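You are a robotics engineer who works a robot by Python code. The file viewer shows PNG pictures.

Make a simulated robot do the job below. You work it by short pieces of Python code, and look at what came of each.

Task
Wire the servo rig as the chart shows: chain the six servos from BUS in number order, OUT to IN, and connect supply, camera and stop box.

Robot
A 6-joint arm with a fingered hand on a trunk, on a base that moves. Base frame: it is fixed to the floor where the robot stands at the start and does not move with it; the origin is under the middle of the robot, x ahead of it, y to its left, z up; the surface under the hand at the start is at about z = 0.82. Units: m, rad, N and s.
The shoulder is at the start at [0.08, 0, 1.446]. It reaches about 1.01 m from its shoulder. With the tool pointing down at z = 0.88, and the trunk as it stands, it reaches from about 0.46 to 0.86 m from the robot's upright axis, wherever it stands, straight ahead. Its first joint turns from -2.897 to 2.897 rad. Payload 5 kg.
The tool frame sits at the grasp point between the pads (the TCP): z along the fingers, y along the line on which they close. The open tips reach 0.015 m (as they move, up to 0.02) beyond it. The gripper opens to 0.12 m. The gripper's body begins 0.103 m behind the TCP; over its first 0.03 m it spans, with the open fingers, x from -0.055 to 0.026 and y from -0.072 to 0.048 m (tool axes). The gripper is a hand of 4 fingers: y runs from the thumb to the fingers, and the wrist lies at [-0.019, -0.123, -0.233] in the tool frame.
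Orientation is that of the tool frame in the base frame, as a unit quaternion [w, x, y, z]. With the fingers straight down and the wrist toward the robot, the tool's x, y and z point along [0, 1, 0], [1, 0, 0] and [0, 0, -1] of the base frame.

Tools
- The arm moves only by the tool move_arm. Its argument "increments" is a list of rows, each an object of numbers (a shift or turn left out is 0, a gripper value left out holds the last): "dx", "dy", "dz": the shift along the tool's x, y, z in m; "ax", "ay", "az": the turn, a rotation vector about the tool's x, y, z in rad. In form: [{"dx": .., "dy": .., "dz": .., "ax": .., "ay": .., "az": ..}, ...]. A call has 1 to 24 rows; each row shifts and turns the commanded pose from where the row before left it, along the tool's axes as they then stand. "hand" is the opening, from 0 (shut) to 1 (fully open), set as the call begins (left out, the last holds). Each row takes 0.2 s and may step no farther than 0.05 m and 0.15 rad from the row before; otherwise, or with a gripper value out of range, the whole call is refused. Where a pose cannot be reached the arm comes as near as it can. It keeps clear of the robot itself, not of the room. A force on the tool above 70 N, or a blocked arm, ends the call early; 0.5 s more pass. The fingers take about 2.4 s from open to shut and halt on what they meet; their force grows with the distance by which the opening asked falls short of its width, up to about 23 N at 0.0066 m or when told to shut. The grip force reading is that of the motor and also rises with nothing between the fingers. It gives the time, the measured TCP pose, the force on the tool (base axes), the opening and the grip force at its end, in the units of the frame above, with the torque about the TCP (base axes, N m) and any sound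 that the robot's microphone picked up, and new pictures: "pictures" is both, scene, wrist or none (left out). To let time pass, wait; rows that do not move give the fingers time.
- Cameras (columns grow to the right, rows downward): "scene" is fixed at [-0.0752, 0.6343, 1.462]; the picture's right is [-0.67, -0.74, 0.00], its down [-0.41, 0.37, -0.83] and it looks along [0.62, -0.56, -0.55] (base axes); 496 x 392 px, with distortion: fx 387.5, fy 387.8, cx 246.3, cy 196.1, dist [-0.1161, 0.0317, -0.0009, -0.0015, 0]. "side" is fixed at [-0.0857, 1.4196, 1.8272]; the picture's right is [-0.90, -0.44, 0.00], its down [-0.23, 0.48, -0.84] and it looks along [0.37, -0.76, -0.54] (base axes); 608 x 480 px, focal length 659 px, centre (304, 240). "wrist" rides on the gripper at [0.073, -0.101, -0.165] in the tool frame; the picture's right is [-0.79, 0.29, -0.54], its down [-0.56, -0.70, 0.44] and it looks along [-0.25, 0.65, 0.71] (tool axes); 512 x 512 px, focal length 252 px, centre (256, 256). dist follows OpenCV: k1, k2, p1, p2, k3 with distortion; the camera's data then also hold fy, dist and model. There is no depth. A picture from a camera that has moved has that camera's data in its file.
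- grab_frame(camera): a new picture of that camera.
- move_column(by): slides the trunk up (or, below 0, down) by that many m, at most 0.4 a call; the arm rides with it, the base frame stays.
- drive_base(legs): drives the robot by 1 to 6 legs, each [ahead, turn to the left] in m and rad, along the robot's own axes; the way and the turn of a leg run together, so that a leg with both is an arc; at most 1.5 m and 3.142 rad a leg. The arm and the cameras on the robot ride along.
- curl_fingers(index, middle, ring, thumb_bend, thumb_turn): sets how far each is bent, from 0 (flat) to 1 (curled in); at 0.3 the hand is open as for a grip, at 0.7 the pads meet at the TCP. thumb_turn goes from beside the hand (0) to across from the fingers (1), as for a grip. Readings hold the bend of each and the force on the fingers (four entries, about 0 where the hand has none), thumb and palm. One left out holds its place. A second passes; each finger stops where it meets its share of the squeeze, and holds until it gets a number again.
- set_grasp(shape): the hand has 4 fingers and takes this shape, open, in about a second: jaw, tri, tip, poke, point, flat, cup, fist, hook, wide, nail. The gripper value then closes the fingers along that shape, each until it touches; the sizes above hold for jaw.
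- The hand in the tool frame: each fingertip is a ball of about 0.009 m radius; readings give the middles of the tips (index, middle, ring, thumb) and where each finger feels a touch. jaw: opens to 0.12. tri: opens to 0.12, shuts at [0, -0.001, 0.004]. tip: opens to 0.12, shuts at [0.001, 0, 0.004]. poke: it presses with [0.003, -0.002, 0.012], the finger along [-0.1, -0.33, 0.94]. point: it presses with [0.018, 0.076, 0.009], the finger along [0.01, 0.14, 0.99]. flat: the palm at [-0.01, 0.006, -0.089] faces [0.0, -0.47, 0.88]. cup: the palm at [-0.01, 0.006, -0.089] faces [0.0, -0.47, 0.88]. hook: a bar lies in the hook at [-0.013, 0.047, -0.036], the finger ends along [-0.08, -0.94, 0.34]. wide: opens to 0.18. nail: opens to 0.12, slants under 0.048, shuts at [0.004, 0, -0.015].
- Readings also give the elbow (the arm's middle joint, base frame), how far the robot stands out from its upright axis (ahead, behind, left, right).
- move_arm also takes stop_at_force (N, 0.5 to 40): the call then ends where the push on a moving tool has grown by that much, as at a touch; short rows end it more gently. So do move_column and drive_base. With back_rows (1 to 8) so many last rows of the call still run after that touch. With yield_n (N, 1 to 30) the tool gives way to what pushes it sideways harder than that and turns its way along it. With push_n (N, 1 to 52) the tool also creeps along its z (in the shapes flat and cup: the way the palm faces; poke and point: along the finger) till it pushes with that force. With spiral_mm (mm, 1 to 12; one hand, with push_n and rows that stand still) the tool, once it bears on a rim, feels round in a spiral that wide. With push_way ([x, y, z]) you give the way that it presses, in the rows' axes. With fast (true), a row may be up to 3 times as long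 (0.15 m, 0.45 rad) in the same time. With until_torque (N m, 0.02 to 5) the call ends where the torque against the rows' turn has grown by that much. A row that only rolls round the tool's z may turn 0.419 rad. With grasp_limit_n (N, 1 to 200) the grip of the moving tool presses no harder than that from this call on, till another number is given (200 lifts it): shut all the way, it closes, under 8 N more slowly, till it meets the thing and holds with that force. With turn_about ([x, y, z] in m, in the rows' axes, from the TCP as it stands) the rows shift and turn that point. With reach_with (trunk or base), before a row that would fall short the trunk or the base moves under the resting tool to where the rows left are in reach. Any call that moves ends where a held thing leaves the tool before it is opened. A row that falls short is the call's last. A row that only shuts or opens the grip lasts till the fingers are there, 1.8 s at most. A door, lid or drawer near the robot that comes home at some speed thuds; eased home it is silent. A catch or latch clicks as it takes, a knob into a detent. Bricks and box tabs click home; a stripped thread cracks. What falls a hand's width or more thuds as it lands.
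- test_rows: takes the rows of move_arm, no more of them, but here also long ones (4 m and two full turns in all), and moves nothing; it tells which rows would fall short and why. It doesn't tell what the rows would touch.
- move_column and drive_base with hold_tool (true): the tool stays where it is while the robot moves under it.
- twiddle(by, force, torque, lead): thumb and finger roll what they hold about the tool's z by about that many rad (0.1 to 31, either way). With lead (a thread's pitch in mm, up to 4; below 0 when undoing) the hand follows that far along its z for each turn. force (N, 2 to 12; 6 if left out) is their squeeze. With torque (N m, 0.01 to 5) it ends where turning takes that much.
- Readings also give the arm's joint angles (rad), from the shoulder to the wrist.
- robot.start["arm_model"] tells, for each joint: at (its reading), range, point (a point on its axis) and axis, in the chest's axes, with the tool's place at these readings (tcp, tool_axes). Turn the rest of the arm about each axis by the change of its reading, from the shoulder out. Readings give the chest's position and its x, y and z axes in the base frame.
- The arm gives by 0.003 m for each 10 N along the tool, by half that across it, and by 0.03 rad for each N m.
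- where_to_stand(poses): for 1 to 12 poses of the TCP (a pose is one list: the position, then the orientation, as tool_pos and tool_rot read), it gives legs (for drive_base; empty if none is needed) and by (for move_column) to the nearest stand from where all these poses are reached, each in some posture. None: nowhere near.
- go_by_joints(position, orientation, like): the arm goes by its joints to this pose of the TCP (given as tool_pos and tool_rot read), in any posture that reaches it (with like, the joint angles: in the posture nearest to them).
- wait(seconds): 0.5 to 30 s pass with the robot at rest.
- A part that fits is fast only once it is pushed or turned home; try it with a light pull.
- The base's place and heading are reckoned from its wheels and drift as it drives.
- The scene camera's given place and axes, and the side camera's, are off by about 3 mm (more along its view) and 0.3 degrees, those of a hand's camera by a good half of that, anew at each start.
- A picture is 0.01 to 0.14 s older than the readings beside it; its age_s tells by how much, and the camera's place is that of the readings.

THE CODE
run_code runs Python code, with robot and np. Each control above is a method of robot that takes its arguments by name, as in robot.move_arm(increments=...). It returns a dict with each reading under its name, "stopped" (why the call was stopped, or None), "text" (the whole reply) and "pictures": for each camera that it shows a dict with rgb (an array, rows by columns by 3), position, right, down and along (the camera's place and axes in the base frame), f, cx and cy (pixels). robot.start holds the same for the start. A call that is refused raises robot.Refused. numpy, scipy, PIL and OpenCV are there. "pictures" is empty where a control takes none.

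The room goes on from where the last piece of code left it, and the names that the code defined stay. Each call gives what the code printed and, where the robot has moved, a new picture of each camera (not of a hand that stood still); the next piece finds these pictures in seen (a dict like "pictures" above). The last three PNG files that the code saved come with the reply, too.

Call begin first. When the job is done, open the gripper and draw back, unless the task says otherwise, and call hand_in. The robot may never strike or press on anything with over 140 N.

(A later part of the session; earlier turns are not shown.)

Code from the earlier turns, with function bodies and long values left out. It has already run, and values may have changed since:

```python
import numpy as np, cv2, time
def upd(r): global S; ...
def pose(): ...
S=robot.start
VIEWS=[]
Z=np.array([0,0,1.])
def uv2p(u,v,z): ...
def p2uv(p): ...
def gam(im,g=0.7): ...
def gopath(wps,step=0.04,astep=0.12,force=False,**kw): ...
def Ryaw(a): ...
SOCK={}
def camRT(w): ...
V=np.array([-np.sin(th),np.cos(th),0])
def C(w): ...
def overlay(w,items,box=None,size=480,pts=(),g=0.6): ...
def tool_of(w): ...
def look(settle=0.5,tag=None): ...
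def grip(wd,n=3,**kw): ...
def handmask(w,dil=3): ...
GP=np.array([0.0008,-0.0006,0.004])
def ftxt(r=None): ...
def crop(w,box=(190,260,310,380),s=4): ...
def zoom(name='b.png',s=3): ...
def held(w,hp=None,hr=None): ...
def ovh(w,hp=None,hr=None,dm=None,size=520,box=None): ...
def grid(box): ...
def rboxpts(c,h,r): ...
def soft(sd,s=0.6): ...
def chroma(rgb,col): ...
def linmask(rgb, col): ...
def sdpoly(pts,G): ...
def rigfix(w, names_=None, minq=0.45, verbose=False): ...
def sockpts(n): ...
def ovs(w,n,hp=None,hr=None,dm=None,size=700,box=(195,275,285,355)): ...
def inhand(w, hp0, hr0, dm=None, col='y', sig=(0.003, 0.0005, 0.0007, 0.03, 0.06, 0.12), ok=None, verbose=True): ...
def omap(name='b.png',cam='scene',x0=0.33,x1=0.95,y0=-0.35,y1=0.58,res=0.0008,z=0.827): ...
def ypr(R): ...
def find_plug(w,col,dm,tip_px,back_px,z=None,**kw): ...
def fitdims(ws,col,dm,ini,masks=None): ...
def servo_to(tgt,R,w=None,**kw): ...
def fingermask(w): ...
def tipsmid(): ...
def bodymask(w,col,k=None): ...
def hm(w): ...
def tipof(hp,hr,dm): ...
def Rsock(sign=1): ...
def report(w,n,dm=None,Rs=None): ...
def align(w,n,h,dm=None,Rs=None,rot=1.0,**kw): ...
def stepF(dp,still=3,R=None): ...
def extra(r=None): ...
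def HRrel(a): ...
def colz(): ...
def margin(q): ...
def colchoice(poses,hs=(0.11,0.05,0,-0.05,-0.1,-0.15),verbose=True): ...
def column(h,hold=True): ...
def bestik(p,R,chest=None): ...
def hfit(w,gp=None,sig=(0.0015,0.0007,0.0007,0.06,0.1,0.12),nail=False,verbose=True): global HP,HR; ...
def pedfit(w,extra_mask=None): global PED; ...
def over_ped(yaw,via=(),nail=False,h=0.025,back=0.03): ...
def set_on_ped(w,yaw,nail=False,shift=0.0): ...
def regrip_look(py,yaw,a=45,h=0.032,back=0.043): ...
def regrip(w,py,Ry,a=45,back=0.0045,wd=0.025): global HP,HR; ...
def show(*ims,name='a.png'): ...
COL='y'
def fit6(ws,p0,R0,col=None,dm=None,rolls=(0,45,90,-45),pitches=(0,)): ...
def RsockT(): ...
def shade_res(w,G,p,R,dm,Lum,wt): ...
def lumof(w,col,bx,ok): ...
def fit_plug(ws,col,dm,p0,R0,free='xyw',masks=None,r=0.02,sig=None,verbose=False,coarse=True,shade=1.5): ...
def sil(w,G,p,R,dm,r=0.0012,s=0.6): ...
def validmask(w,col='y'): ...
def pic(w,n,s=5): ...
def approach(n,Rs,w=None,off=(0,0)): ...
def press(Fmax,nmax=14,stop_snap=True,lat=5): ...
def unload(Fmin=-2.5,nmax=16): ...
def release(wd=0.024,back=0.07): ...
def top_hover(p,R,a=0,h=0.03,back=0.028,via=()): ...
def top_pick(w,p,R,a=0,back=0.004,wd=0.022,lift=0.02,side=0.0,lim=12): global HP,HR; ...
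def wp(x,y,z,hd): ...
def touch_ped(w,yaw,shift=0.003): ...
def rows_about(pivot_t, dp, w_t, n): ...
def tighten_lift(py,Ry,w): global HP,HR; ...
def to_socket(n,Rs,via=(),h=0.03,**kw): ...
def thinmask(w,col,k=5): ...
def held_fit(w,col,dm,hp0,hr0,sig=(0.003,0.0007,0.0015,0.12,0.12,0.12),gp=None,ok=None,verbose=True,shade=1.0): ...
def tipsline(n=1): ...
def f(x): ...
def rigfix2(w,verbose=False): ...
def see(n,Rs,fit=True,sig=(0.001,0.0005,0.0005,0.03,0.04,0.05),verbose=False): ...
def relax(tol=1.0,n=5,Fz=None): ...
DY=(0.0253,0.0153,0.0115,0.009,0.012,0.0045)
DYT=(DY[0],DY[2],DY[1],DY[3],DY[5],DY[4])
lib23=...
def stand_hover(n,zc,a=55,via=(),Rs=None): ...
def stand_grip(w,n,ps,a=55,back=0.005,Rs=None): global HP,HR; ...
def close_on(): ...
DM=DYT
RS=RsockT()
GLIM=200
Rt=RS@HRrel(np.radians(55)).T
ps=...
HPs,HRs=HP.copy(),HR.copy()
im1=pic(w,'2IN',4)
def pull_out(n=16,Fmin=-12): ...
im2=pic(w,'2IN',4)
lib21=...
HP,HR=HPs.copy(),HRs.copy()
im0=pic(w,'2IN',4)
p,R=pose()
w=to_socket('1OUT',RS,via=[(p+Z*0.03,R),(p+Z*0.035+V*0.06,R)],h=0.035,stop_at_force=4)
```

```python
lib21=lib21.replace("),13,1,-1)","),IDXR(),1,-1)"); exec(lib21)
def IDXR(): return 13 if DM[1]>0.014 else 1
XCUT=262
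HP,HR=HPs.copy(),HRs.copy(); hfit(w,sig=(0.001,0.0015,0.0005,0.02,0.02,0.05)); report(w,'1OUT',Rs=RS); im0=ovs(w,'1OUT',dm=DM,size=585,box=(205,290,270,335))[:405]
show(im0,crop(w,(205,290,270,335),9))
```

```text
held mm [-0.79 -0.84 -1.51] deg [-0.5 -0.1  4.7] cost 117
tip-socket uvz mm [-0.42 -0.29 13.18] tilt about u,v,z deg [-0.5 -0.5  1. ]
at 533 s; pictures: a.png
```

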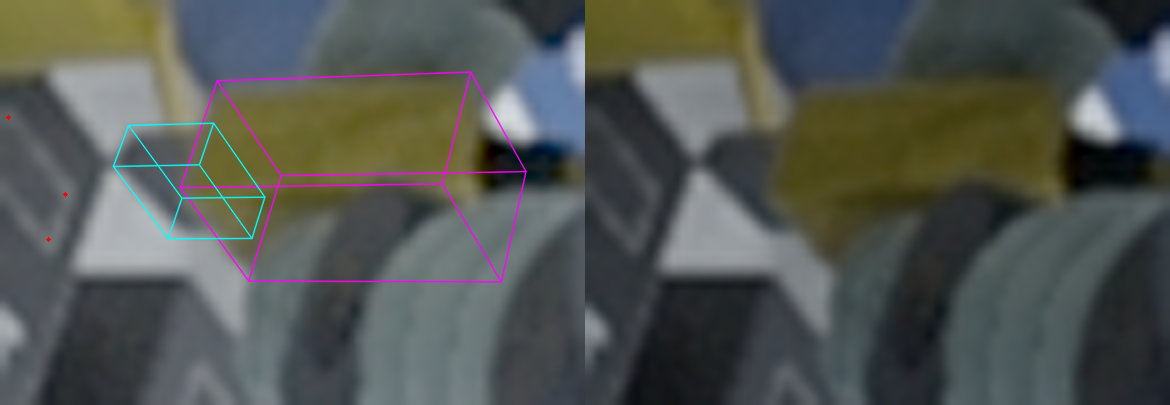

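```python
lib24=r'''
def anchor():
    global HPA,HRA
    HPA,HRA=HP.copy(),HR.copy()
def see(n,Rs,fit=True,sig=(0.001,0.0012,0.0005,0.02,0.03,0.05),verbose=False):
    global HP,HR
    w=look(); w,k=rigfix2(w,verbose=verbose)
    if not k: print('no rigfix')
    if fit: HP,HR=HPA.copy(),HRA.copy(); hfit(w,sig=sig,verbose=verbose)
    t,e=report(w,n,Rs=Rs); return w,t,e
def try_in(n,Rs,w=None,off=(0,0)):
    w,t=approach(n,Rs,w,off); im1=pic(w,n,4); z0=t[2]
    F,sn=press(4.8); w,t,e=see(n,Rs)
    return w,t,F,np.hstack([im1,pic(w,n,4)])
def push_home(n,Rs):
    F,sn=press(15,nmax=14)
    if not sn: print('NO SNAP'); w,t,e=see(n,Rs); return False,pic(w,n,4)
    F,_=press(11.5,nmax=4,stop_snap=False); w,t,e=see(n,Rs); F=unload(Fmin=-1.8)
    return True,pic(w,n,4)
'''
exec(lib24); HPA,HRA=HPs.copy(),HRs.copy()
w,t,F,im=try_in('1OUT',RS,w); show(im)
if t[2]<-1.6e-3:
    ok_,im2=push_home('1OUT',RS); show(im2,name='b.png')
```

```text
tip-socket uvz mm [1.15 2.08 4.33] tilt about u,v,z deg [ 1.  -3.4 -0.7]
tip-socket uvz mm [ 0.4  -0.72  2.23] tilt about u,v,z deg [ 1.  -3.4 -0.7]
tip-socket uvz mm [-0.18  0.31  2.21] tilt about u,v,z deg [ 0.9 -3.4 -0.8]
press 0.3/97.3 -0.1/95.4 -0.2/95.3 0.2/94.4 2.1/93.5 4.5/93.5 4.3/91.5 5.8/91.0 F [ 2.  -1.2  5.8]
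tip-socket uvz mm [ 0.54 -0.67 -2.91] tilt about u,v,z deg [ 0.1 -4.1 -0.7]
press 6.1/89.2 7.4/90.0 7.8/89.7 9.0/88.3 9.6/88.2 10.4/87.8 11.9/87.9 12.2/87.8 14.0/87.2 14.1/87.0 15.8/85.4 F [ 1.1 -0.  15.8]
NO SNAP
tip-socket uvz mm [ 5.44  3.39 -5.83] tilt about u,v,z deg [ 5.2 -4.4 -2.9]
at 555 s; pictures: scene, wrist, side, a.png, b.png
```

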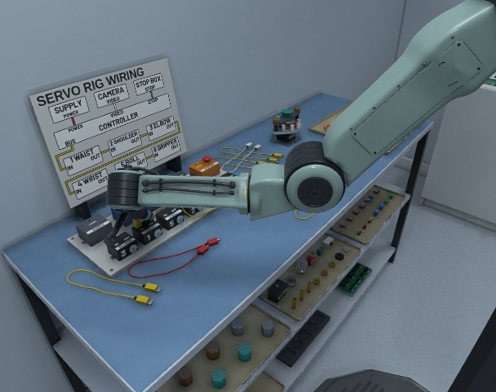

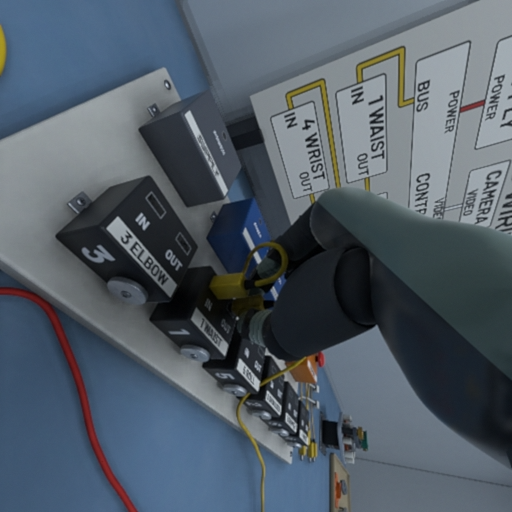

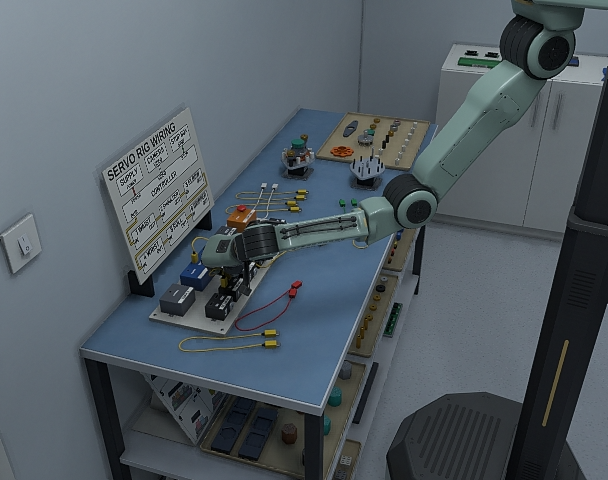

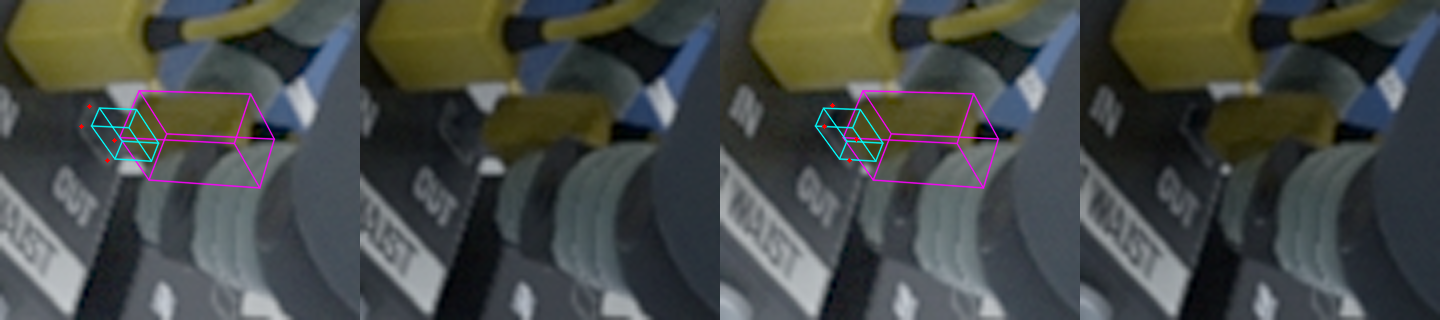

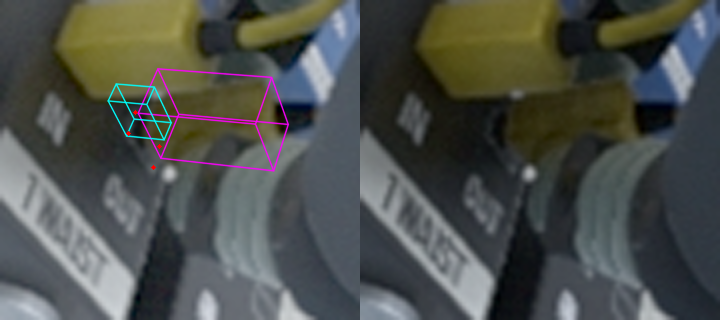

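```python
ftxt(); im1=crop(w,(205,280,275,335),10) if False else crop(C(VIEWS[-1]),(205,280,275,335),10)
F=unload(Fmin=1.5); ftxt(); w=look(); w,k=rigfix2(w,True)
show(im1,crop(w,(205,280,275,335),10))
show(overlay(w,[(SOCK['1OUT']+Z*0.019,RS,DM)],(205,280,275,335),size=700,pts=sockpts('1OUT'),g=0.45)[:550],name='b.png')
```

```text
t 555.2 pos [0.6692, 0.2928, 0.8854] F [1.35, 0.26, 15.54] M [0.01, -0.12, -0.17] w 0.0067 gf 22.8 ff [23.5, 0.0, 0.0, 0.1, 23.7, 0.0] tips [0.0053, 0.0138, 0.0051] [-0.0029, -0.0089, 0.0017] touch [[0.0043, 0.0085, 0.0045], None, None, [-0.0016, -0.0017, 0.0026]] stop None []
pull 14.6/85.5 12.6/85.6 10.8/85.8 9.3/86.9 8.0/87.0 5.8/87.2 3.8/87.4 4.0/87.4 2.3/88.0 1.3/88.1 F [2.5 0.9 1.3]
t 564.2 pos [0.6695, 0.2925, 0.8881] F [2.35, 1.2, 1.31] M [0.05, -0.12, -0.09] w 0.0066 gf 23.5 ff [23.7, 0.2, 0.0, 0.0, 21.2, 0.0] tips [0.0053, 0.0138, 0.0051] [-0.0017, -0.0086, 0.0027] touch [[0.0052, 0.0082, 0.005], None, None, [-0.0007, -0.0022, 0.0035]] stop None []
rigfix [('3IN', 0.97), ('3OUT', 0.95), ('supP', 0.96), ('cP', 0.92)] [-0.2   0.72 -0.39] 0.28
at 565 s; pictures: scene, wrist, side, a.png, b.png
```

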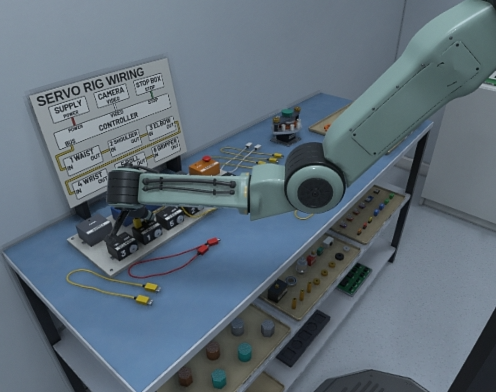

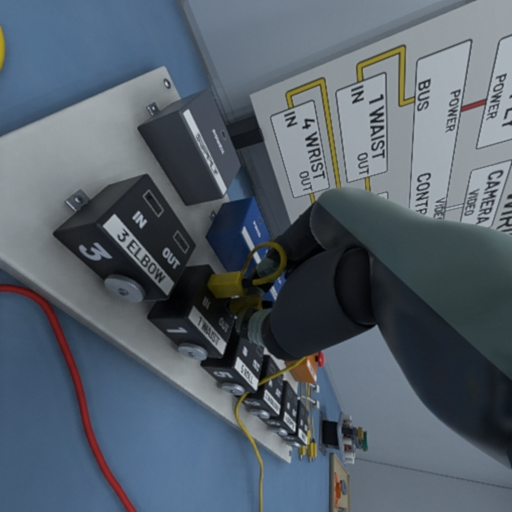

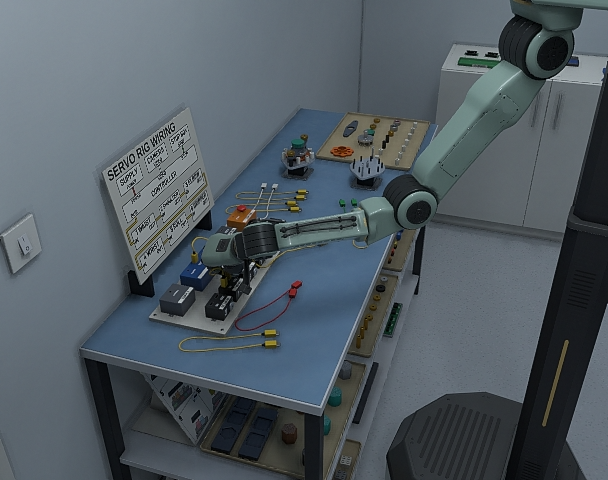

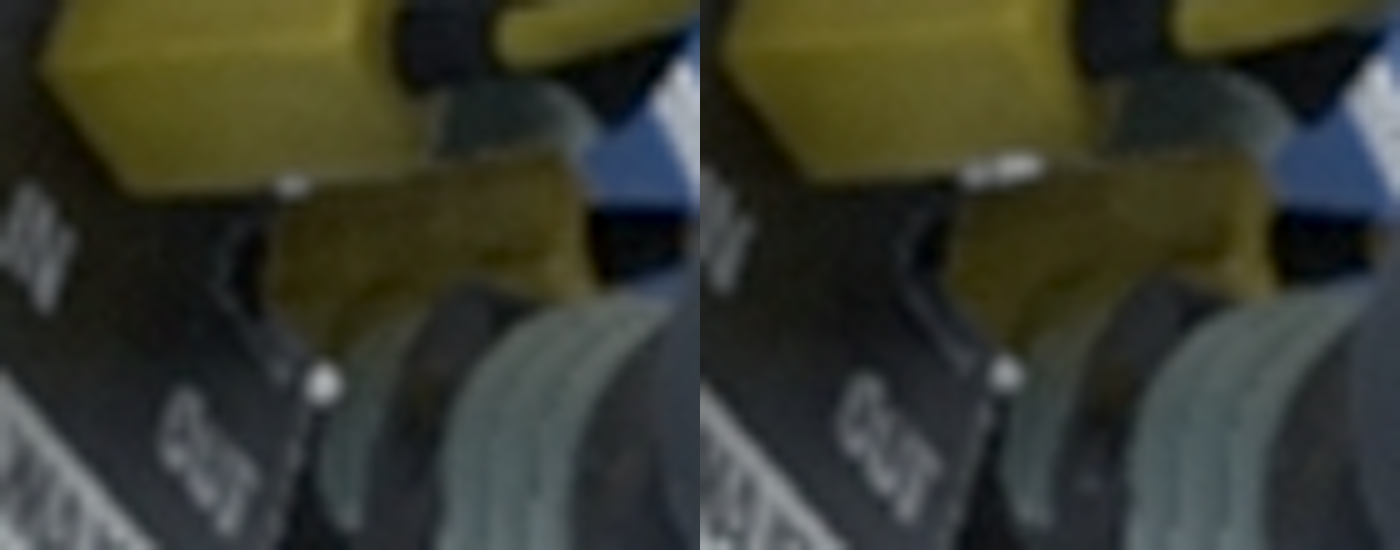

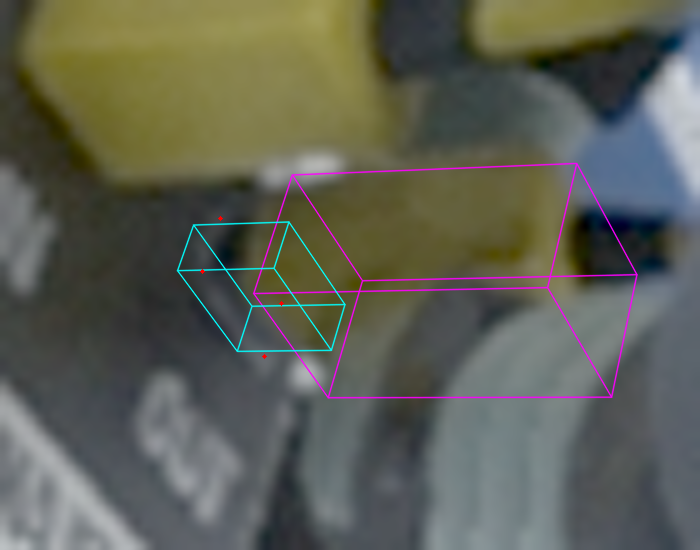

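```python
import inspect
names=[k for k,v in globals().items() if inspect.isfunction(v)]
miss=[]
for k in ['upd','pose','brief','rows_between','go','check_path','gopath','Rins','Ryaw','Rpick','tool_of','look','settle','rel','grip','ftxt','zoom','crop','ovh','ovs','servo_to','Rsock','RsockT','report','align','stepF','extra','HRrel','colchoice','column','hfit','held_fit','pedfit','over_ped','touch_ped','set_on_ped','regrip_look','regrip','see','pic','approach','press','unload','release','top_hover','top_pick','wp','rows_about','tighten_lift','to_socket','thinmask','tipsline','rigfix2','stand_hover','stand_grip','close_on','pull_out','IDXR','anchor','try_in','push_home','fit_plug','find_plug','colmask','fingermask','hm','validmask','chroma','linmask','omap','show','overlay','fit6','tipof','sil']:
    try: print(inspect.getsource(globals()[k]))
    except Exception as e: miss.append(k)
print(miss)
```

```text
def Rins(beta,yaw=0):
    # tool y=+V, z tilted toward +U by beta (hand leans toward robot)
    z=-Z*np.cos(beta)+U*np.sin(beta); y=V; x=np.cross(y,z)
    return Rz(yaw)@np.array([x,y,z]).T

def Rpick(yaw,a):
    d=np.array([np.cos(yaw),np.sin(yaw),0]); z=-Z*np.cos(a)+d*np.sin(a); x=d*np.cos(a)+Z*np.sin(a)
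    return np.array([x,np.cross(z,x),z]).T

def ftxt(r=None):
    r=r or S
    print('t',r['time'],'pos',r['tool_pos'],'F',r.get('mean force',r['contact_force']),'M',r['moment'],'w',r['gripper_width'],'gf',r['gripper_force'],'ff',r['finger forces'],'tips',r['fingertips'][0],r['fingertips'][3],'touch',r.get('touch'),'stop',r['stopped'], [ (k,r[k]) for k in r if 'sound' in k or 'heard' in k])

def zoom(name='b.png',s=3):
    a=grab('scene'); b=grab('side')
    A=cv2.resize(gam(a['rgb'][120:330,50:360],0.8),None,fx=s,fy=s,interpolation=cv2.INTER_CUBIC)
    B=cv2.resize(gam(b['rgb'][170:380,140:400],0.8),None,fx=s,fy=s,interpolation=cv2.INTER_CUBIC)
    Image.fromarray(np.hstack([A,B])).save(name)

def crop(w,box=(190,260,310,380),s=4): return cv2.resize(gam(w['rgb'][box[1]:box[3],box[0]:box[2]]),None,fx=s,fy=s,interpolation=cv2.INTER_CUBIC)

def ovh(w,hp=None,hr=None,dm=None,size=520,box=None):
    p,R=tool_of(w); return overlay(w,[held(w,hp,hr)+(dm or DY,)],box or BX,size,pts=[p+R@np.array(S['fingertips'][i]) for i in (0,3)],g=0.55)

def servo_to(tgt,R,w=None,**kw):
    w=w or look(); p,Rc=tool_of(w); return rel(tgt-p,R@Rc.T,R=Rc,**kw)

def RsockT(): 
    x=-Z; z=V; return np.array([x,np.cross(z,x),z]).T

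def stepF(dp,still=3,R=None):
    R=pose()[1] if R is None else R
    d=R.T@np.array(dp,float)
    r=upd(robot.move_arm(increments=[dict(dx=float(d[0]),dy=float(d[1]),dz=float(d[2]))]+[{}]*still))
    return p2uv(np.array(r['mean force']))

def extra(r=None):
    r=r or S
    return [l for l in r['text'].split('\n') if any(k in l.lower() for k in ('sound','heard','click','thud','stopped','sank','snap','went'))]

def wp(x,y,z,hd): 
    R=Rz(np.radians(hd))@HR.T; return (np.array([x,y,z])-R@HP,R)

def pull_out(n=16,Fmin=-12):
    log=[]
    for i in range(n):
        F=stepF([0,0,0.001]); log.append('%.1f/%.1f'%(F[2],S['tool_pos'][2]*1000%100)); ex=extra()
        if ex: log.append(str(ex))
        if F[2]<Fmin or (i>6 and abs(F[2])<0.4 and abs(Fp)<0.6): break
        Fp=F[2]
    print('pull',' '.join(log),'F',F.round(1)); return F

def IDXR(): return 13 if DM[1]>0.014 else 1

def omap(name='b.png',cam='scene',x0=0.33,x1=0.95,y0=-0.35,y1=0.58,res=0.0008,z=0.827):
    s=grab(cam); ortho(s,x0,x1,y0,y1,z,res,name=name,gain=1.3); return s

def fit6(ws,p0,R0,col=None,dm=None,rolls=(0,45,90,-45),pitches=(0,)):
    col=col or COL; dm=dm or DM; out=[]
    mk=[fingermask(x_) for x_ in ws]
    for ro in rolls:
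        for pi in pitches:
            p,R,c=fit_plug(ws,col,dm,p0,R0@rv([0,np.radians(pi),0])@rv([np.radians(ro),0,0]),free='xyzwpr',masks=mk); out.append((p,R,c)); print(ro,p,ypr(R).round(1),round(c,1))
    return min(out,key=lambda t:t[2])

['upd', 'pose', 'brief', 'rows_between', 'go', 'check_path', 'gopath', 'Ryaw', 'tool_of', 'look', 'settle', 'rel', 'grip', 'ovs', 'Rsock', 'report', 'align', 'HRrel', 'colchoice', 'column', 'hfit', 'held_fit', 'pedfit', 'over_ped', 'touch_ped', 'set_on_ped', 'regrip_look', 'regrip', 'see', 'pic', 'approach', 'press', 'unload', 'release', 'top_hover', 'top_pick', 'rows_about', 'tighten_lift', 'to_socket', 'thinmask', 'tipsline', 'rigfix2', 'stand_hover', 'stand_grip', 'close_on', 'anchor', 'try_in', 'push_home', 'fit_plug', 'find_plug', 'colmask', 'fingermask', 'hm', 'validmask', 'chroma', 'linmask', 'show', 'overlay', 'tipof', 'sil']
at 565 s; pictures: none, as the robot has not moved
```

```python
import dis,sys
print(sys.version)
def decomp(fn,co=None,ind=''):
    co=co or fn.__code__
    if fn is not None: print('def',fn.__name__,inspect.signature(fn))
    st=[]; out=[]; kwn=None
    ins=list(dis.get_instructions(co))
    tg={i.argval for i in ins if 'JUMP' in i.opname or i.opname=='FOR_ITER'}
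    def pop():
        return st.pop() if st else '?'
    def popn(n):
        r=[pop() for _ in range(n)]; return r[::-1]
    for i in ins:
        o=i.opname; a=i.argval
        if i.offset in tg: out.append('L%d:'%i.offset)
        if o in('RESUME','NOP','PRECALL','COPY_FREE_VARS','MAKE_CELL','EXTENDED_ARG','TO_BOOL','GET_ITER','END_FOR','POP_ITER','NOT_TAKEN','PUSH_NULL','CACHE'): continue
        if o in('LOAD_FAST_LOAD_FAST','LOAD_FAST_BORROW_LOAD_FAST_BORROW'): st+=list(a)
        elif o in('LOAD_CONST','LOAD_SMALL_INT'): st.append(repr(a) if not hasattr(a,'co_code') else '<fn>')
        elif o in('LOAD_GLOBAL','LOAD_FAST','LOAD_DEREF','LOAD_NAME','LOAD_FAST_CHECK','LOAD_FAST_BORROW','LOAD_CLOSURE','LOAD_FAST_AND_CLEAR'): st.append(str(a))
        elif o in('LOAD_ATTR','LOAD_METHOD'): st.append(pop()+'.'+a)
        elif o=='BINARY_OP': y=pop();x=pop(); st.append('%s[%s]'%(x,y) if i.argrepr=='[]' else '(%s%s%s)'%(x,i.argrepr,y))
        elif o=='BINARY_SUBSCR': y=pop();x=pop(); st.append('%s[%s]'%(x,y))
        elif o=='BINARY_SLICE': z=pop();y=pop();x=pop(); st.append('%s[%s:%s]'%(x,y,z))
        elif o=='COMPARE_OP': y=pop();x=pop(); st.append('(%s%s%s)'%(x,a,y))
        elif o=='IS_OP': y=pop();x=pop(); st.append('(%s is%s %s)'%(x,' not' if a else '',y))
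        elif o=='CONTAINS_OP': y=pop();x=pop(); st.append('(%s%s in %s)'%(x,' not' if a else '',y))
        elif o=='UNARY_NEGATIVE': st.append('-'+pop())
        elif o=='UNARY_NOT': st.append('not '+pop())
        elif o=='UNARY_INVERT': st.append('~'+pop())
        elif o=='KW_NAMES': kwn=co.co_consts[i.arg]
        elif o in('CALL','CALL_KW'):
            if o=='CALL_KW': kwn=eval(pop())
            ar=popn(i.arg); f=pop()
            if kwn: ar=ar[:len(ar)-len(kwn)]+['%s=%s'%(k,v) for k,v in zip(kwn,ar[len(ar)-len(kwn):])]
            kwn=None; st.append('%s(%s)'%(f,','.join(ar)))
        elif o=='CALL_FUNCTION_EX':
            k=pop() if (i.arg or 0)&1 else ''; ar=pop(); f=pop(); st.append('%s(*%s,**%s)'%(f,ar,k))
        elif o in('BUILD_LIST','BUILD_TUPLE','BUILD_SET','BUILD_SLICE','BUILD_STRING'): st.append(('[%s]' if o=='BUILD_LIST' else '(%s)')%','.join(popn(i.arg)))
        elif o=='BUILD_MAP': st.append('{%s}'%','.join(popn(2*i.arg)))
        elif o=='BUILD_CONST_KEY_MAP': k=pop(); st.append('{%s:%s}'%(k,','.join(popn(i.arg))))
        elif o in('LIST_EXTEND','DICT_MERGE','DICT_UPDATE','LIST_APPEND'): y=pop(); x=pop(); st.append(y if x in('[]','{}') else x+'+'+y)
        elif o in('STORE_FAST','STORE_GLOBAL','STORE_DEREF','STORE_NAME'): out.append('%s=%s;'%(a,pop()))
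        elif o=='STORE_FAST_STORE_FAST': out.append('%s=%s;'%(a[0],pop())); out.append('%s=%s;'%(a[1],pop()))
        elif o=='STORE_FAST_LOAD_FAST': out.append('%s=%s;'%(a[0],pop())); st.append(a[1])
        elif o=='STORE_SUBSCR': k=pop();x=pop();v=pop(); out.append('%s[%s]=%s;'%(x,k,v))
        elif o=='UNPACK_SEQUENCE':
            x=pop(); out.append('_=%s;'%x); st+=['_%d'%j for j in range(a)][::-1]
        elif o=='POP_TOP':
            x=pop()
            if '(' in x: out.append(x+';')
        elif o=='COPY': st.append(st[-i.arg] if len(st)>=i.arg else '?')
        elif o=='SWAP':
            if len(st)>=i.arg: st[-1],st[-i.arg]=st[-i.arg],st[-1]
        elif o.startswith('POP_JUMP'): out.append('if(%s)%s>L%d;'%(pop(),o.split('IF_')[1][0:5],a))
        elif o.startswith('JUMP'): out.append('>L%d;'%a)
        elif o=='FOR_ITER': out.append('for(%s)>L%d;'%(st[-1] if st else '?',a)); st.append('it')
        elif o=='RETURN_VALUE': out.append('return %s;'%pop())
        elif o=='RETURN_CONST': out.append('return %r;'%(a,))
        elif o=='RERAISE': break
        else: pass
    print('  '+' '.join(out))
for k in ['gopath','look','settle','rel','grip','Rsock','report','align','HRrel','column','hfit','pedfit','over_ped','touch_ped','set_on_ped','regrip_look','regrip','see','approach','press','unload','release','top_hover','top_pick','rows_about','tighten_lift','to_socket','stand_hover','stand_grip','close_on','anchor','try_in','push_home']:
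    decomp(globals()[k])
```

```text
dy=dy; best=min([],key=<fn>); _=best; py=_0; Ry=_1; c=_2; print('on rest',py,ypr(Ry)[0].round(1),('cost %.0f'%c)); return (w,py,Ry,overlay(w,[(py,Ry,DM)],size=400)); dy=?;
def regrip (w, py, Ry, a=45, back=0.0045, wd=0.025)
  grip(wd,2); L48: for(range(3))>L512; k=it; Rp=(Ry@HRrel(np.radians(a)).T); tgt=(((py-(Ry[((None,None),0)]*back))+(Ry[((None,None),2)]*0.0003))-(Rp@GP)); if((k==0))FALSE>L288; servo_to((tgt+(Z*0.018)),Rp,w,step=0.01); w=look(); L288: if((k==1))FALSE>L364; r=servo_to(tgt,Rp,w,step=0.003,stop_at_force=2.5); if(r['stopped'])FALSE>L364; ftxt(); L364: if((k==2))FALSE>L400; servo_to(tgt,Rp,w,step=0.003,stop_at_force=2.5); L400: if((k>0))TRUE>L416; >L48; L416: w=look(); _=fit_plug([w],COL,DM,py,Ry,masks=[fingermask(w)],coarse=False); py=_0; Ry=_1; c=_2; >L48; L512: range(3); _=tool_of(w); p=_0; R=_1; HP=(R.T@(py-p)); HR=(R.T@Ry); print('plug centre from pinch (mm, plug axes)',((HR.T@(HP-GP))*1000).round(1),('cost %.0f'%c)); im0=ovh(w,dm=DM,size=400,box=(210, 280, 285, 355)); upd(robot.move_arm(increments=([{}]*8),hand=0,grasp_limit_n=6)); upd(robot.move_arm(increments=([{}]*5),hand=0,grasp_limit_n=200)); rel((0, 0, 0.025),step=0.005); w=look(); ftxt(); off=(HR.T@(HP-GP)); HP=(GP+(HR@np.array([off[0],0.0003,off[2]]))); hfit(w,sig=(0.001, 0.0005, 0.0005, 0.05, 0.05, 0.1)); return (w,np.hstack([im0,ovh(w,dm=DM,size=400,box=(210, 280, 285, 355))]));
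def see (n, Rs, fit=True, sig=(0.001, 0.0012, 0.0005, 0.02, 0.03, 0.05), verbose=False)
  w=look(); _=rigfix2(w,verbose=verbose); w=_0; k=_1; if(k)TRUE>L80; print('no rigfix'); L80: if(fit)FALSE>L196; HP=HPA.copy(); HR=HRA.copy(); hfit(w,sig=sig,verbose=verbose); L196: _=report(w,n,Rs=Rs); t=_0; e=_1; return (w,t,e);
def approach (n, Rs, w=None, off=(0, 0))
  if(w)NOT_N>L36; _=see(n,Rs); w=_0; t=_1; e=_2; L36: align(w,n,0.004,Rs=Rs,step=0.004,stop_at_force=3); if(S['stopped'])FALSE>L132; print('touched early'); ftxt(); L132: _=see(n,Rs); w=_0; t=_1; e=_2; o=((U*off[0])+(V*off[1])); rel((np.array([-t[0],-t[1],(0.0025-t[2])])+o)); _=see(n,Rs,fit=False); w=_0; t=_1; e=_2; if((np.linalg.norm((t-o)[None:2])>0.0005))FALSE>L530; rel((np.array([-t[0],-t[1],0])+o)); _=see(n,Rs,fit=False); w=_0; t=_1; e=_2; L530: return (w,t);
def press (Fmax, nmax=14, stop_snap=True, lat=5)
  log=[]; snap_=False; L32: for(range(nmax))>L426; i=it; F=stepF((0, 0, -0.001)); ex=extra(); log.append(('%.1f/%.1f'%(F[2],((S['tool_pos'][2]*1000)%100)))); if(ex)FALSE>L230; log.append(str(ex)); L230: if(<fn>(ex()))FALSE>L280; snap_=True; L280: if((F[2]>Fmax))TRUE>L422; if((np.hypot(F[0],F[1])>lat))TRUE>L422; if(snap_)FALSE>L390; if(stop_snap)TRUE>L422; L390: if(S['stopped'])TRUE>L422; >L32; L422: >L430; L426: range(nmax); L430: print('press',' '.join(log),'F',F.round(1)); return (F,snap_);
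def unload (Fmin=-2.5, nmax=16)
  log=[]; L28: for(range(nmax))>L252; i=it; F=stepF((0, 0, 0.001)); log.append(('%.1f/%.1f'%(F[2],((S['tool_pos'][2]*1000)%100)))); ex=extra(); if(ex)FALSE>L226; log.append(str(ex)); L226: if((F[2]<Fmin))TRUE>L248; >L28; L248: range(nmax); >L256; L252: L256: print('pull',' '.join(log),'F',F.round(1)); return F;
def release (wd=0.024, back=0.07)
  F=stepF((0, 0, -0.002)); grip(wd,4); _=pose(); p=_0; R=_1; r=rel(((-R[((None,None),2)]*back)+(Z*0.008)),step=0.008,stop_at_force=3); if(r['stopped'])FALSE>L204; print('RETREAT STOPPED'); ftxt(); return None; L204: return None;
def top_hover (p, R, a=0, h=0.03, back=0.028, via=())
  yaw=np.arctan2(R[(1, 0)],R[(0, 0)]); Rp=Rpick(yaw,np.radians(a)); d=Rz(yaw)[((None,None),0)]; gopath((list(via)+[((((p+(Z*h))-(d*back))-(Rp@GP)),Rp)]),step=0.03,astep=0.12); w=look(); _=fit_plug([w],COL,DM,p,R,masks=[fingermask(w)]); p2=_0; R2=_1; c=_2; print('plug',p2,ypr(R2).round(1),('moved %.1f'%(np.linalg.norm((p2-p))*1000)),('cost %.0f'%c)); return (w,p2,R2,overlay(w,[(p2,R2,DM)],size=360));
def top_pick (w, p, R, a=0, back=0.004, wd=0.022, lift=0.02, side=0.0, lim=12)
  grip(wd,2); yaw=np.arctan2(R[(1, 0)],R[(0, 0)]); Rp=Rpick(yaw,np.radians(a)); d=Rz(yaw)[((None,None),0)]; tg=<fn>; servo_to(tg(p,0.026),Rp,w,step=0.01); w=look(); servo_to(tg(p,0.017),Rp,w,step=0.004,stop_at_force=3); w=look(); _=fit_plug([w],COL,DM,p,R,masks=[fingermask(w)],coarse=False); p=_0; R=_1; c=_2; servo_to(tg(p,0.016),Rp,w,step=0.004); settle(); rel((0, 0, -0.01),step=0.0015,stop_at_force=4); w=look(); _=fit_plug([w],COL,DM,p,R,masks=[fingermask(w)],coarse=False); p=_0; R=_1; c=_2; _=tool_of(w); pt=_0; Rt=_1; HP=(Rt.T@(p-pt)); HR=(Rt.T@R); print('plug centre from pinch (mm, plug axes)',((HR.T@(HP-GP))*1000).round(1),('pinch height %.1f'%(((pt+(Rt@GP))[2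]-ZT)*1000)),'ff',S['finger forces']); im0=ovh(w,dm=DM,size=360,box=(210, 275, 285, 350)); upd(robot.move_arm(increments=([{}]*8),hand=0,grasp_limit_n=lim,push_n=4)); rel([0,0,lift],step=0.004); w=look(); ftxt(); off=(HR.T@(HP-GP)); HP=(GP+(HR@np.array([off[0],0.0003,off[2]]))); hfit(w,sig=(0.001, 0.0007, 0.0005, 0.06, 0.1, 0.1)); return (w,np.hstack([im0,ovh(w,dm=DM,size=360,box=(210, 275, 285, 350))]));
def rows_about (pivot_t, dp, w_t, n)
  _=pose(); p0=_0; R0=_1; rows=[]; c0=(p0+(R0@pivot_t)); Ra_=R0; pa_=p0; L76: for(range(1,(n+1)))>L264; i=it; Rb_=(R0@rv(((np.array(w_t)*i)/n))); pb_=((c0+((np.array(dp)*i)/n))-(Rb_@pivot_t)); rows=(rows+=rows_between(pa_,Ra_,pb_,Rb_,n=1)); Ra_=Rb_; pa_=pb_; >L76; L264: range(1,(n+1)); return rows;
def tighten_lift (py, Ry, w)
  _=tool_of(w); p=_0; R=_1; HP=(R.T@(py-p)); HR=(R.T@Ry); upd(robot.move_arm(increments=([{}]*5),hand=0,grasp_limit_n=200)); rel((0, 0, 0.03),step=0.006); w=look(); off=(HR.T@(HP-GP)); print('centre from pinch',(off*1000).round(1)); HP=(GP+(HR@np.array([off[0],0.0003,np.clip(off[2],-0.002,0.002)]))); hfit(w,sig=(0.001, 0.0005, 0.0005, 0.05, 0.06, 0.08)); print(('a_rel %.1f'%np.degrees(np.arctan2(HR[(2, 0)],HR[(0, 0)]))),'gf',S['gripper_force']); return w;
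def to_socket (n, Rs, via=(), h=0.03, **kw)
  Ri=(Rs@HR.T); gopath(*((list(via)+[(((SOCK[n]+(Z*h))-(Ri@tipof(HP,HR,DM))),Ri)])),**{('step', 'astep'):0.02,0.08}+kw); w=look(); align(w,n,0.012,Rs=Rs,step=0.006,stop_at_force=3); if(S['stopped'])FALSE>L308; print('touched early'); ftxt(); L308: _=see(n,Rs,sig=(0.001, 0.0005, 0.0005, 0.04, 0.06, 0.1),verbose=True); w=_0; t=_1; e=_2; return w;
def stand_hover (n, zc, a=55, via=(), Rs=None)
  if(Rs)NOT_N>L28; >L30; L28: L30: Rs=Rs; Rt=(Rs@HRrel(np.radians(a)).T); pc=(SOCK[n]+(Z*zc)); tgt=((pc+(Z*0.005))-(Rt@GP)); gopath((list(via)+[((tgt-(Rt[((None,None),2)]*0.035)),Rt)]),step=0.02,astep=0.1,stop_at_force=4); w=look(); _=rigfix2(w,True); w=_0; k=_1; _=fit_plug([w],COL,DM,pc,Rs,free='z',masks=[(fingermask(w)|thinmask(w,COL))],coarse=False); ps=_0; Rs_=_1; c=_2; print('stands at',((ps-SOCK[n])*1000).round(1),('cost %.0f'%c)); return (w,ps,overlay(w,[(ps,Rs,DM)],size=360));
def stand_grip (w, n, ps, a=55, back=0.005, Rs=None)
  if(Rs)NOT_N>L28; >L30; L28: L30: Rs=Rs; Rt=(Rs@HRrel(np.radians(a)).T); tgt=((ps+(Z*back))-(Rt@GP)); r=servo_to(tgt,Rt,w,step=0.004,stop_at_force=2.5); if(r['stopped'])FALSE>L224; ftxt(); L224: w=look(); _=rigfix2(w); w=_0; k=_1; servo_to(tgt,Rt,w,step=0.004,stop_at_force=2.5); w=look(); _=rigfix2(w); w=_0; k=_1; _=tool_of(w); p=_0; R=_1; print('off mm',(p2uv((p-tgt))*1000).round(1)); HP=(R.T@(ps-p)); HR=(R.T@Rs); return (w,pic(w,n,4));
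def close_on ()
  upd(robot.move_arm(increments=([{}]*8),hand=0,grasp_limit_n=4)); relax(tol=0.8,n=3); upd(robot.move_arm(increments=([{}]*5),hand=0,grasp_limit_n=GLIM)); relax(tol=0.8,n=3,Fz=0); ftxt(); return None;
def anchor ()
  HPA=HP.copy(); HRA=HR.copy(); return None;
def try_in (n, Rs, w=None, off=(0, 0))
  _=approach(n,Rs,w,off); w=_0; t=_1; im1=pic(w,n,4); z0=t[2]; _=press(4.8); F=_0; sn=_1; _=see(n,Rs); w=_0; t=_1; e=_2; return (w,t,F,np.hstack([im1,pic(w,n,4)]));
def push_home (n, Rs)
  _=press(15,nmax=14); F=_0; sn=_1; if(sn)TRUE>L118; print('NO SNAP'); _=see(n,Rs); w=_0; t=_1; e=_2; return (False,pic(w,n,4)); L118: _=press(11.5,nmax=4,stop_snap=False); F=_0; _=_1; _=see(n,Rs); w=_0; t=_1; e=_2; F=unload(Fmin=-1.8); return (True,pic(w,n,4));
at 565 s; pictures: none, as the robot has not moved
```

```python
for k in ['gopath','look','settle','rel','grip','Rsock','report','align','HRrel','column','hfit','pedfit','over_ped','touch_ped','set_on_ped','pic','fingermask','colmask','chroma','hm','validmask','linmask']:
    decomp(globals()[k])
w=look(); show(pic(w,'1OUT',5),cv2.resize(gam(w['rgb']),None,fx=1.2,fy=1.2))
```

```text
def gopath (wps, step=0.04, astep=0.12, force=False, **kw)
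  _=check_path(wps); worst=_0; jump=_1; lo=_2; q=_3; if((worst>0.002))TRUE>L66; if((jump>0.7))TRUE>L66; if((lo<0.93))FALSE>L148; L66: if(force)TRUE>L148; print('PATH REFUSED',worst,jump,lo,q); check_path(wps,verbose=True); L148: _=pose(); p0=_0; R0=_1; rows=[]; L180: for(wps)>L280; _=it; p1=_0; R1=_1; p1=np.array(p1,float); rows=(rows+=rows_between(p0,R0,p1,R1,step,astep)); R0=R1; p0=p1; >L180; L280: L328: for(range(0,len(rows),24))>L486; i=it; r=upd(robot.move_arm(*(),**{'increments',rows[i:(i+24)]}+kw)); if(r['stopped'])TRUE>L434; >L328; L434: print('STOPPED',r['stopped']); L486: RuntimeError('stopped'); _=pose(); p=_0; R=_1; e=np.linalg.norm((p0-p)); ea=np.linalg.norm(Rot.from_matrix((R0.T@R)).as_rotvec()); if((e>0.005))TRUE>L762; if((ea>0.03))FALSE>L808; L762: print(('gopath err %.4f %.3f'%(e,ea)),r['text'][None:300]); L808: return r;
def look (settle=0.5, tag=None)
  w=C(snap(tag,settle)); _=tool_of(w); p1=_0; R1=_1; _=w['tool']; p2=_0; _=_1; w['position']=(w['position']+(0.5*(p2-p1))); return w;
def settle (s=0.5)
  return upd(robot.wait(seconds=s));
def rel (dp, dR=None, R=None, step=0.02, astep=0.1, n=None, **kw)
  if(R)NOT_N>L34; R=pose()[1]; L34: if(dR)NOT_N>L44; >L50; L44: L50: R1=(dR@R); rows=rows_between(np.zeros(3),R,np.array(dp,float),R1,step,astep,n); L212: for(range(0,len(rows),24))>L324; i=it; r=upd(robot.move_arm(*(),**{'increments',rows[i:(i+24)]}+kw)); if(r['stopped'])TRUE>L318; >L212; L318: range(0,len(rows),24); return r; L324: return r;
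def grip (wd, n=3, **kw)
  return upd(robot.move_arm(*(),**{('increments', 'hand'):([{}]*n),float((wd/0.12))}+kw));
def Rsock (sign=1)
  x=-Z; z=(-U*sign); return np.array([x,np.cross(z,x),z]).T;
def report (w, n, dm=None, Rs=None)
  if(dm)TRUE>L30; L30: dm=DM; if(Rs)NOT_N>L56; >L58; L56: L58: Rs=Rs; _=tool_of(w); p=_0; R=_1; t=((p+(R@tipof(HP,HR,dm)))-SOCK[n]); e=Rot.from_matrix(((R@HR)@Rs.T)).as_rotvec(); print('tip-socket uvz mm',(p2uv(t)*1000).round(2),'tilt about u,v,z deg',np.degrees(p2uv(e)).round(1)); return (t,e);
def align (w, n, h, dm=None, Rs=None, rot=1.0, **kw)
  if(dm)TRUE>L30; L30: dm=DM; if(Rs)NOT_N>L56; >L58; L56: L58: Rs=Rs; _=tool_of(w); p=_0; R=_1; Rt=(Rs@HR.T); Rt=(rv((Rot.from_matrix((Rt@R.T)).as_rotvec()*rot))@R); return servo_to(*(((SOCK[n]+(Z*h))-(Rt@tipof(HP,HR,dm))),Rt,w),**kw);
def HRrel (a)
  s=np.sin(a); c=np.cos(a); return np.array([[c,0,s],(0, -1, 0),[s,0,-c]]);
def column (h, hold=True)
  by=(h-colz()); if((abs(by)<0.008))FALSE>L60; return None; L60: by=min(by,(S['trunk travel left (down, up)'][1]-0.002)); r=upd(robot.move_column(by=float(by),hold_tool=hold)); if(r['stopped'])FALSE>L236; print('column:',r['stopped']); L236: settle(); return None;
def hfit (w, gp=None, sig=(0.0015, 0.0007, 0.0007, 0.06, 0.1, 0.12), nail=False, verbose=True)
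  if(nail)FALSE>L20; >L40; L20: L40: ok=validmask(w); if(nail)FALSE>L120; >L130; L120: L130: _=w(COL,DM,HP,HR,sig,sig=GN,gp=GP,ok=ok,verbose=verbose); HP=_0; HR=_1; return None;
def pedfit (w, extra_mask=None)
  if((COL!=PEDCOL))FALSE>L264; >L284; L264: L284: mk=fingermask(w); _=fit_plug([w],PEDCOL,DY,PED[0],PED[1],masks=[mk],coarse=False); p=_0; R=_1; c=_2; print('ped',p,ypr(R)[0].round(1),('moved %.1f mm'%(np.linalg.norm((p-PED[0]))*1000)),('cost %.0f'%c)); PED=(p,R); return None;
def over_ped (yaw, via=(), nail=False, h=0.025, back=0.03)
  Rt=(Rz(yaw)@HR.T); pt=(PED[0]+(Z*0.012)); gopath((list(via)+[((((pt+(Z*h))-(Rt@HP))-(Rz(yaw)[((None,None),0)]*back)),Rt)]),step=0.015,astep=0.08); w=look(); hfit(w,nail=nail); pedfit(w); return (w,overlay(w,[(held(w)+(DM)),(PED+(DY))],(165, 255, 295, 385),size=400));
def touch_ped (w, yaw, shift=0.003)
  Rt=(Rz(yaw)@HR.T); pt=((PED[0]+(Z*0.012))+(Rz(yaw)[((None,None),0)]*shift)); servo_to(((pt+(Z*0.008))-(Rt@HP)),Rt,w,step=0.01); w=look(); servo_to(((pt+(Z*0.004))-(Rt@HP)),Rt,w,step=0.01); settle(); rel((0, 0, -0.009),step=0.001,stop_at_force=2); w=look(); print('set down at',((held(w)[0]-pt)*1000).round(1),S['finger forces']); return (w,pt,overlay(w,[(held(w)+(DM)),(PED+(DY))],(205, 275, 285, 355),size=360));
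def set_on_ped (w, yaw, nail=False, shift=0.0)
  Rt=(Rz(yaw)@HR.T); pt=((PED[0]+(Z*0.012))+(Rz(yaw)[((None,None),0)]*shift)); servo_to(((pt+(Z*0.008))-(Rt@HP)),Rt,w,step=0.01); w=look(); servo_to(((pt+(Z*0.004))-(Rt@HP)),Rt,w,step=0.01); settle(); rel((0, 0, -0.009),step=0.001,stop_at_force=2); w=look(); print('set down at',((held(w)[0]-pt)*1000),S['finger forces']); im=overlay(w,[(held(w)+(DM)),(PED+(DY))],(195, 265, 295, 365),size=400); upd(robot.move_arm(increments=([{}]*4),hand=0.23333333333333334)); rel((0, 0, 0.025),step=0.006); return (pt,im);
def pic (w, n, s=5)
  return np.hstack([ovs(w,n,dm=DM,size=(90*s))[None:(80*s)],crop(w,(195, 275, 285, 355),s)]);
def fingermask (w)
  f=cv2.GaussianBlur(w['rgb'].astype(np.float32),(0, 0),0.7); B=f[(Ellipsis, 2)]; G=f[(Ellipsis, 1)]; R=f[(Ellipsis, 0)]; s=(((R+G)+B)+10); m=((((((G-R)/s)>0.018)&(((G-R)/s)<0.1))&(((G-B)/s)>-0.012))&(((G-B)/s)<0.06)); m=cv2.morphologyEx(m.astype(np.uint8),cv2.MORPH_OPEN,np.ones((3, 3),np.uint8)); return cv2.dilate(m,np.ones((3, 3),np.uint8));
def colmask (rgb, col)
  f=rgb.astype(np.float32); B=f[(Ellipsis, 2)]; G=f[(Ellipsis, 1)]; R=f[(Ellipsis, 0)]; if((col=='y'))FALSE>L226; a=np.minimum(R,G); y=((a-B)/((a+B)+15)); return np.clip(((y-0.02)/0.26),0,1); L226: if((col=='r'))FALSE>L362; a=np.maximum(G,B); y=((R-a)/((R+a)+15)); return np.clip(((y-0.0)/0.3),0,1); L362: if((col=='g'))FALSE>L578; a=np.maximum(R,B); y=((G-a)/((G+a)+15)); return (np.clip(((y-0.0)/0.14),0,1)*np.clip(((((G-R)/((G+R)+10))-0.15)/0.1),0,1)); L578: if((col=='w'))FALSE>L718; return (np.clip((((R/(B+1))-0.68)/0.14),0,1)*np.clip(((R-45)/20),0,1)); L718: return None;
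def chroma (rgb, col)
  f=rgb.astype(np.float32); B=f[(Ellipsis, 2)]; G=f[(Ellipsis, 1)]; R=f[(Ellipsis, 0)]; return {('y', 'r', 'g', 'w'):(((R+G)/2)-B),(R-((G+B)/2)),(G-((R+B)/2)),R}[col];
def hm (w)
  return (fingermask(w)|handmask(w));
def validmask (w, col='y')
  ok=np.zeros((512, 512),np.uint8); sh=int(round(((0.0148-DM[1])*500))); cv2.fillPoly(ok,[np.array([[200,280],[272,280],[269,305],[267,(314-sh)],[254,(315-sh)],[247,(313-sh)],[240,(315-sh)],[233,(318-sh)],[229,(323-sh)],[226,335],[226,345],[200,345]])],1); return ok.astype(np.float32);
def linmask (rgb, col)
  c=chroma(rgb,col); k=np.ones((5, 5),np.uint8); hi=cv2.dilate(c,k); lo=cv2.erode(c,k); hard=colmask(rgb,col); fr=((c-lo)/np.maximum((hi-lo),1)); edge=((cv2.dilate(hard,k)>0.8)&(cv2.erode(hard,k)<0.2)); return np.where(edge,np.where((cv2.erode(hard,np.ones((3, 3),np.uint8))>0.9),1,fr),hard).astype(np.float32);
at 565 s; pictures: scene, wrist, side, a.png
```

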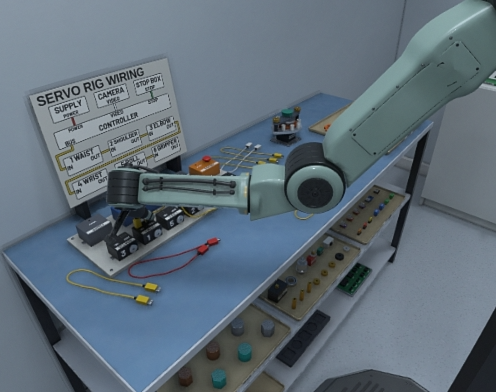

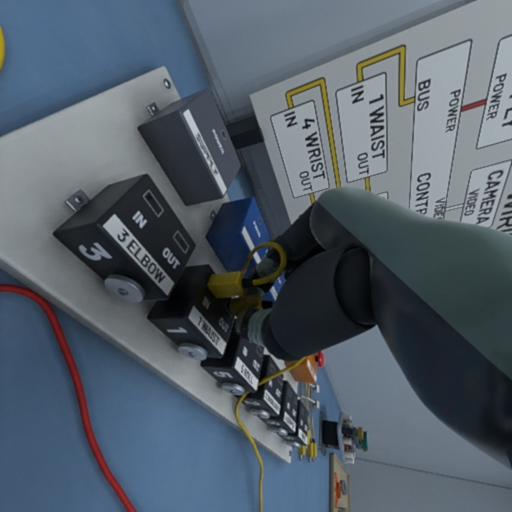

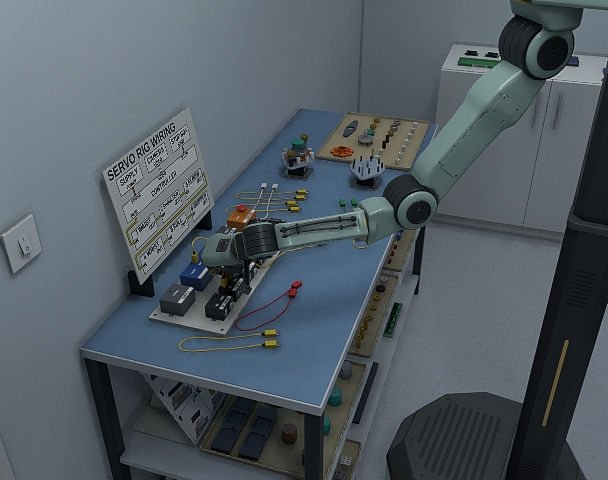

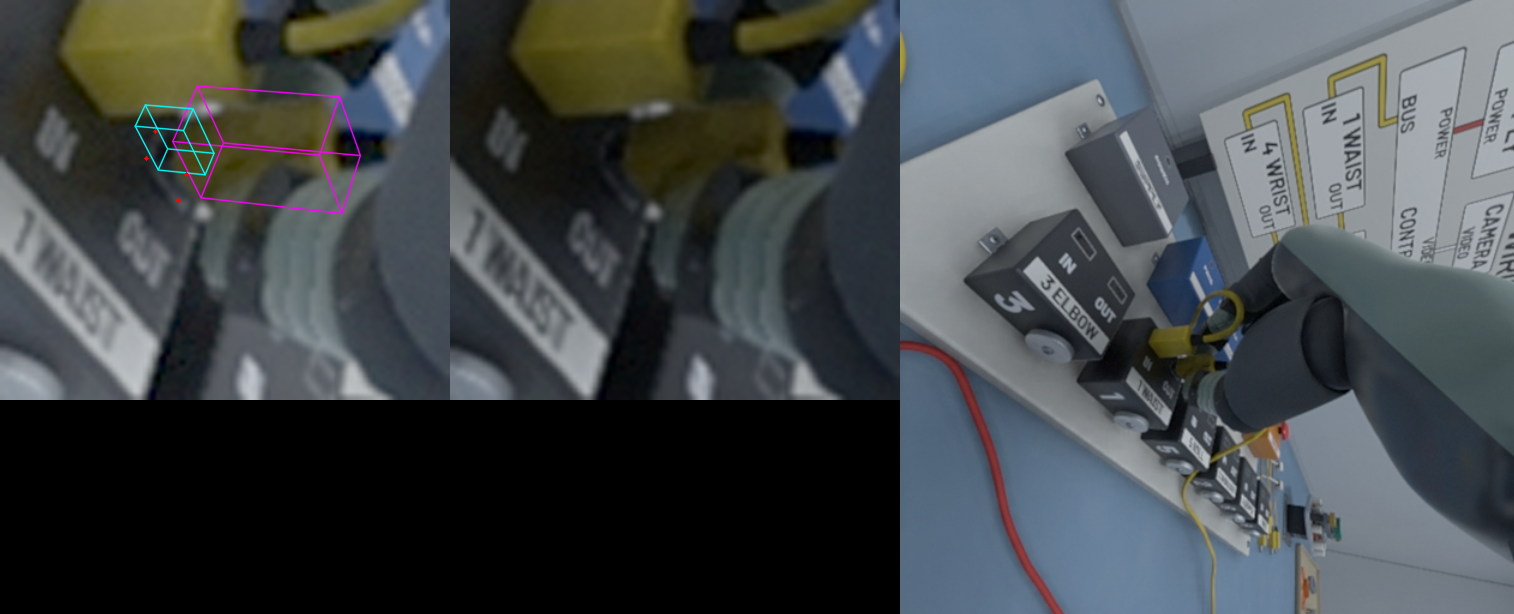

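```python
upd(robot.move_arm(increments=[{}]*6,hand=0,grasp_limit_n=8)); ftxt()
F=relax(tol=0.7,n=5,Fz=2); ftxt()
w=look(); w,k=rigfix2(w,True)
p,R=tool_of(w)
for t in S['touch']:
    if isinstance(t,(list,tuple)): print('touch rel socket uvz mm',(p2uv(p+R@np.array(t)-SOCK['1OUT'])*1000).round(1))
print(S['touch'])
show(pic(w,'1OUT',5))
```

```text
t 566.6 pos [0.6685, 0.2917, 0.8881] F [1.46, 1.27, 0.78] M [0.03, -0.03, 0.01] w 0.0061 gf 7.8 ff [9.0, 0.0, 0.0, 0.0, 8.5, 0.1] tips [0.0014, 0.0133, 0.0042] [-0.0023, -0.0119, 0.0035] touch [[0.0015, 0.0084, 0.0049], None, None, [-0.0017, -0.0035, 0.0035]] stop None []
relaxed [-0.   0.6  1.9]
t 569.3 pos [0.6687, 0.292, 0.8878] F [-0.09, 0.64, 1.87] M [0.0, -0.03, 0.02] w 0.0063 gf 8.4 ff [8.9, 0.0, 0.0, 0.0, 8.4, 0.1] tips [0.0014, 0.0133, 0.0042] [-0.003, -0.012, 0.0036] touch [[0.0017, 0.0075, 0.0048], None, None, [-0.002, -0.0046, 0.0039]] stop None []
Traceback (most recent call last):
  File "code92", line 3, in <module>
    w=look(); w,k=rigfix2(w,True)
                  ~~~~~~~^^^^^^^^
KeyError: 'save'
at 570 s; pictures: scene, wrist, side
```

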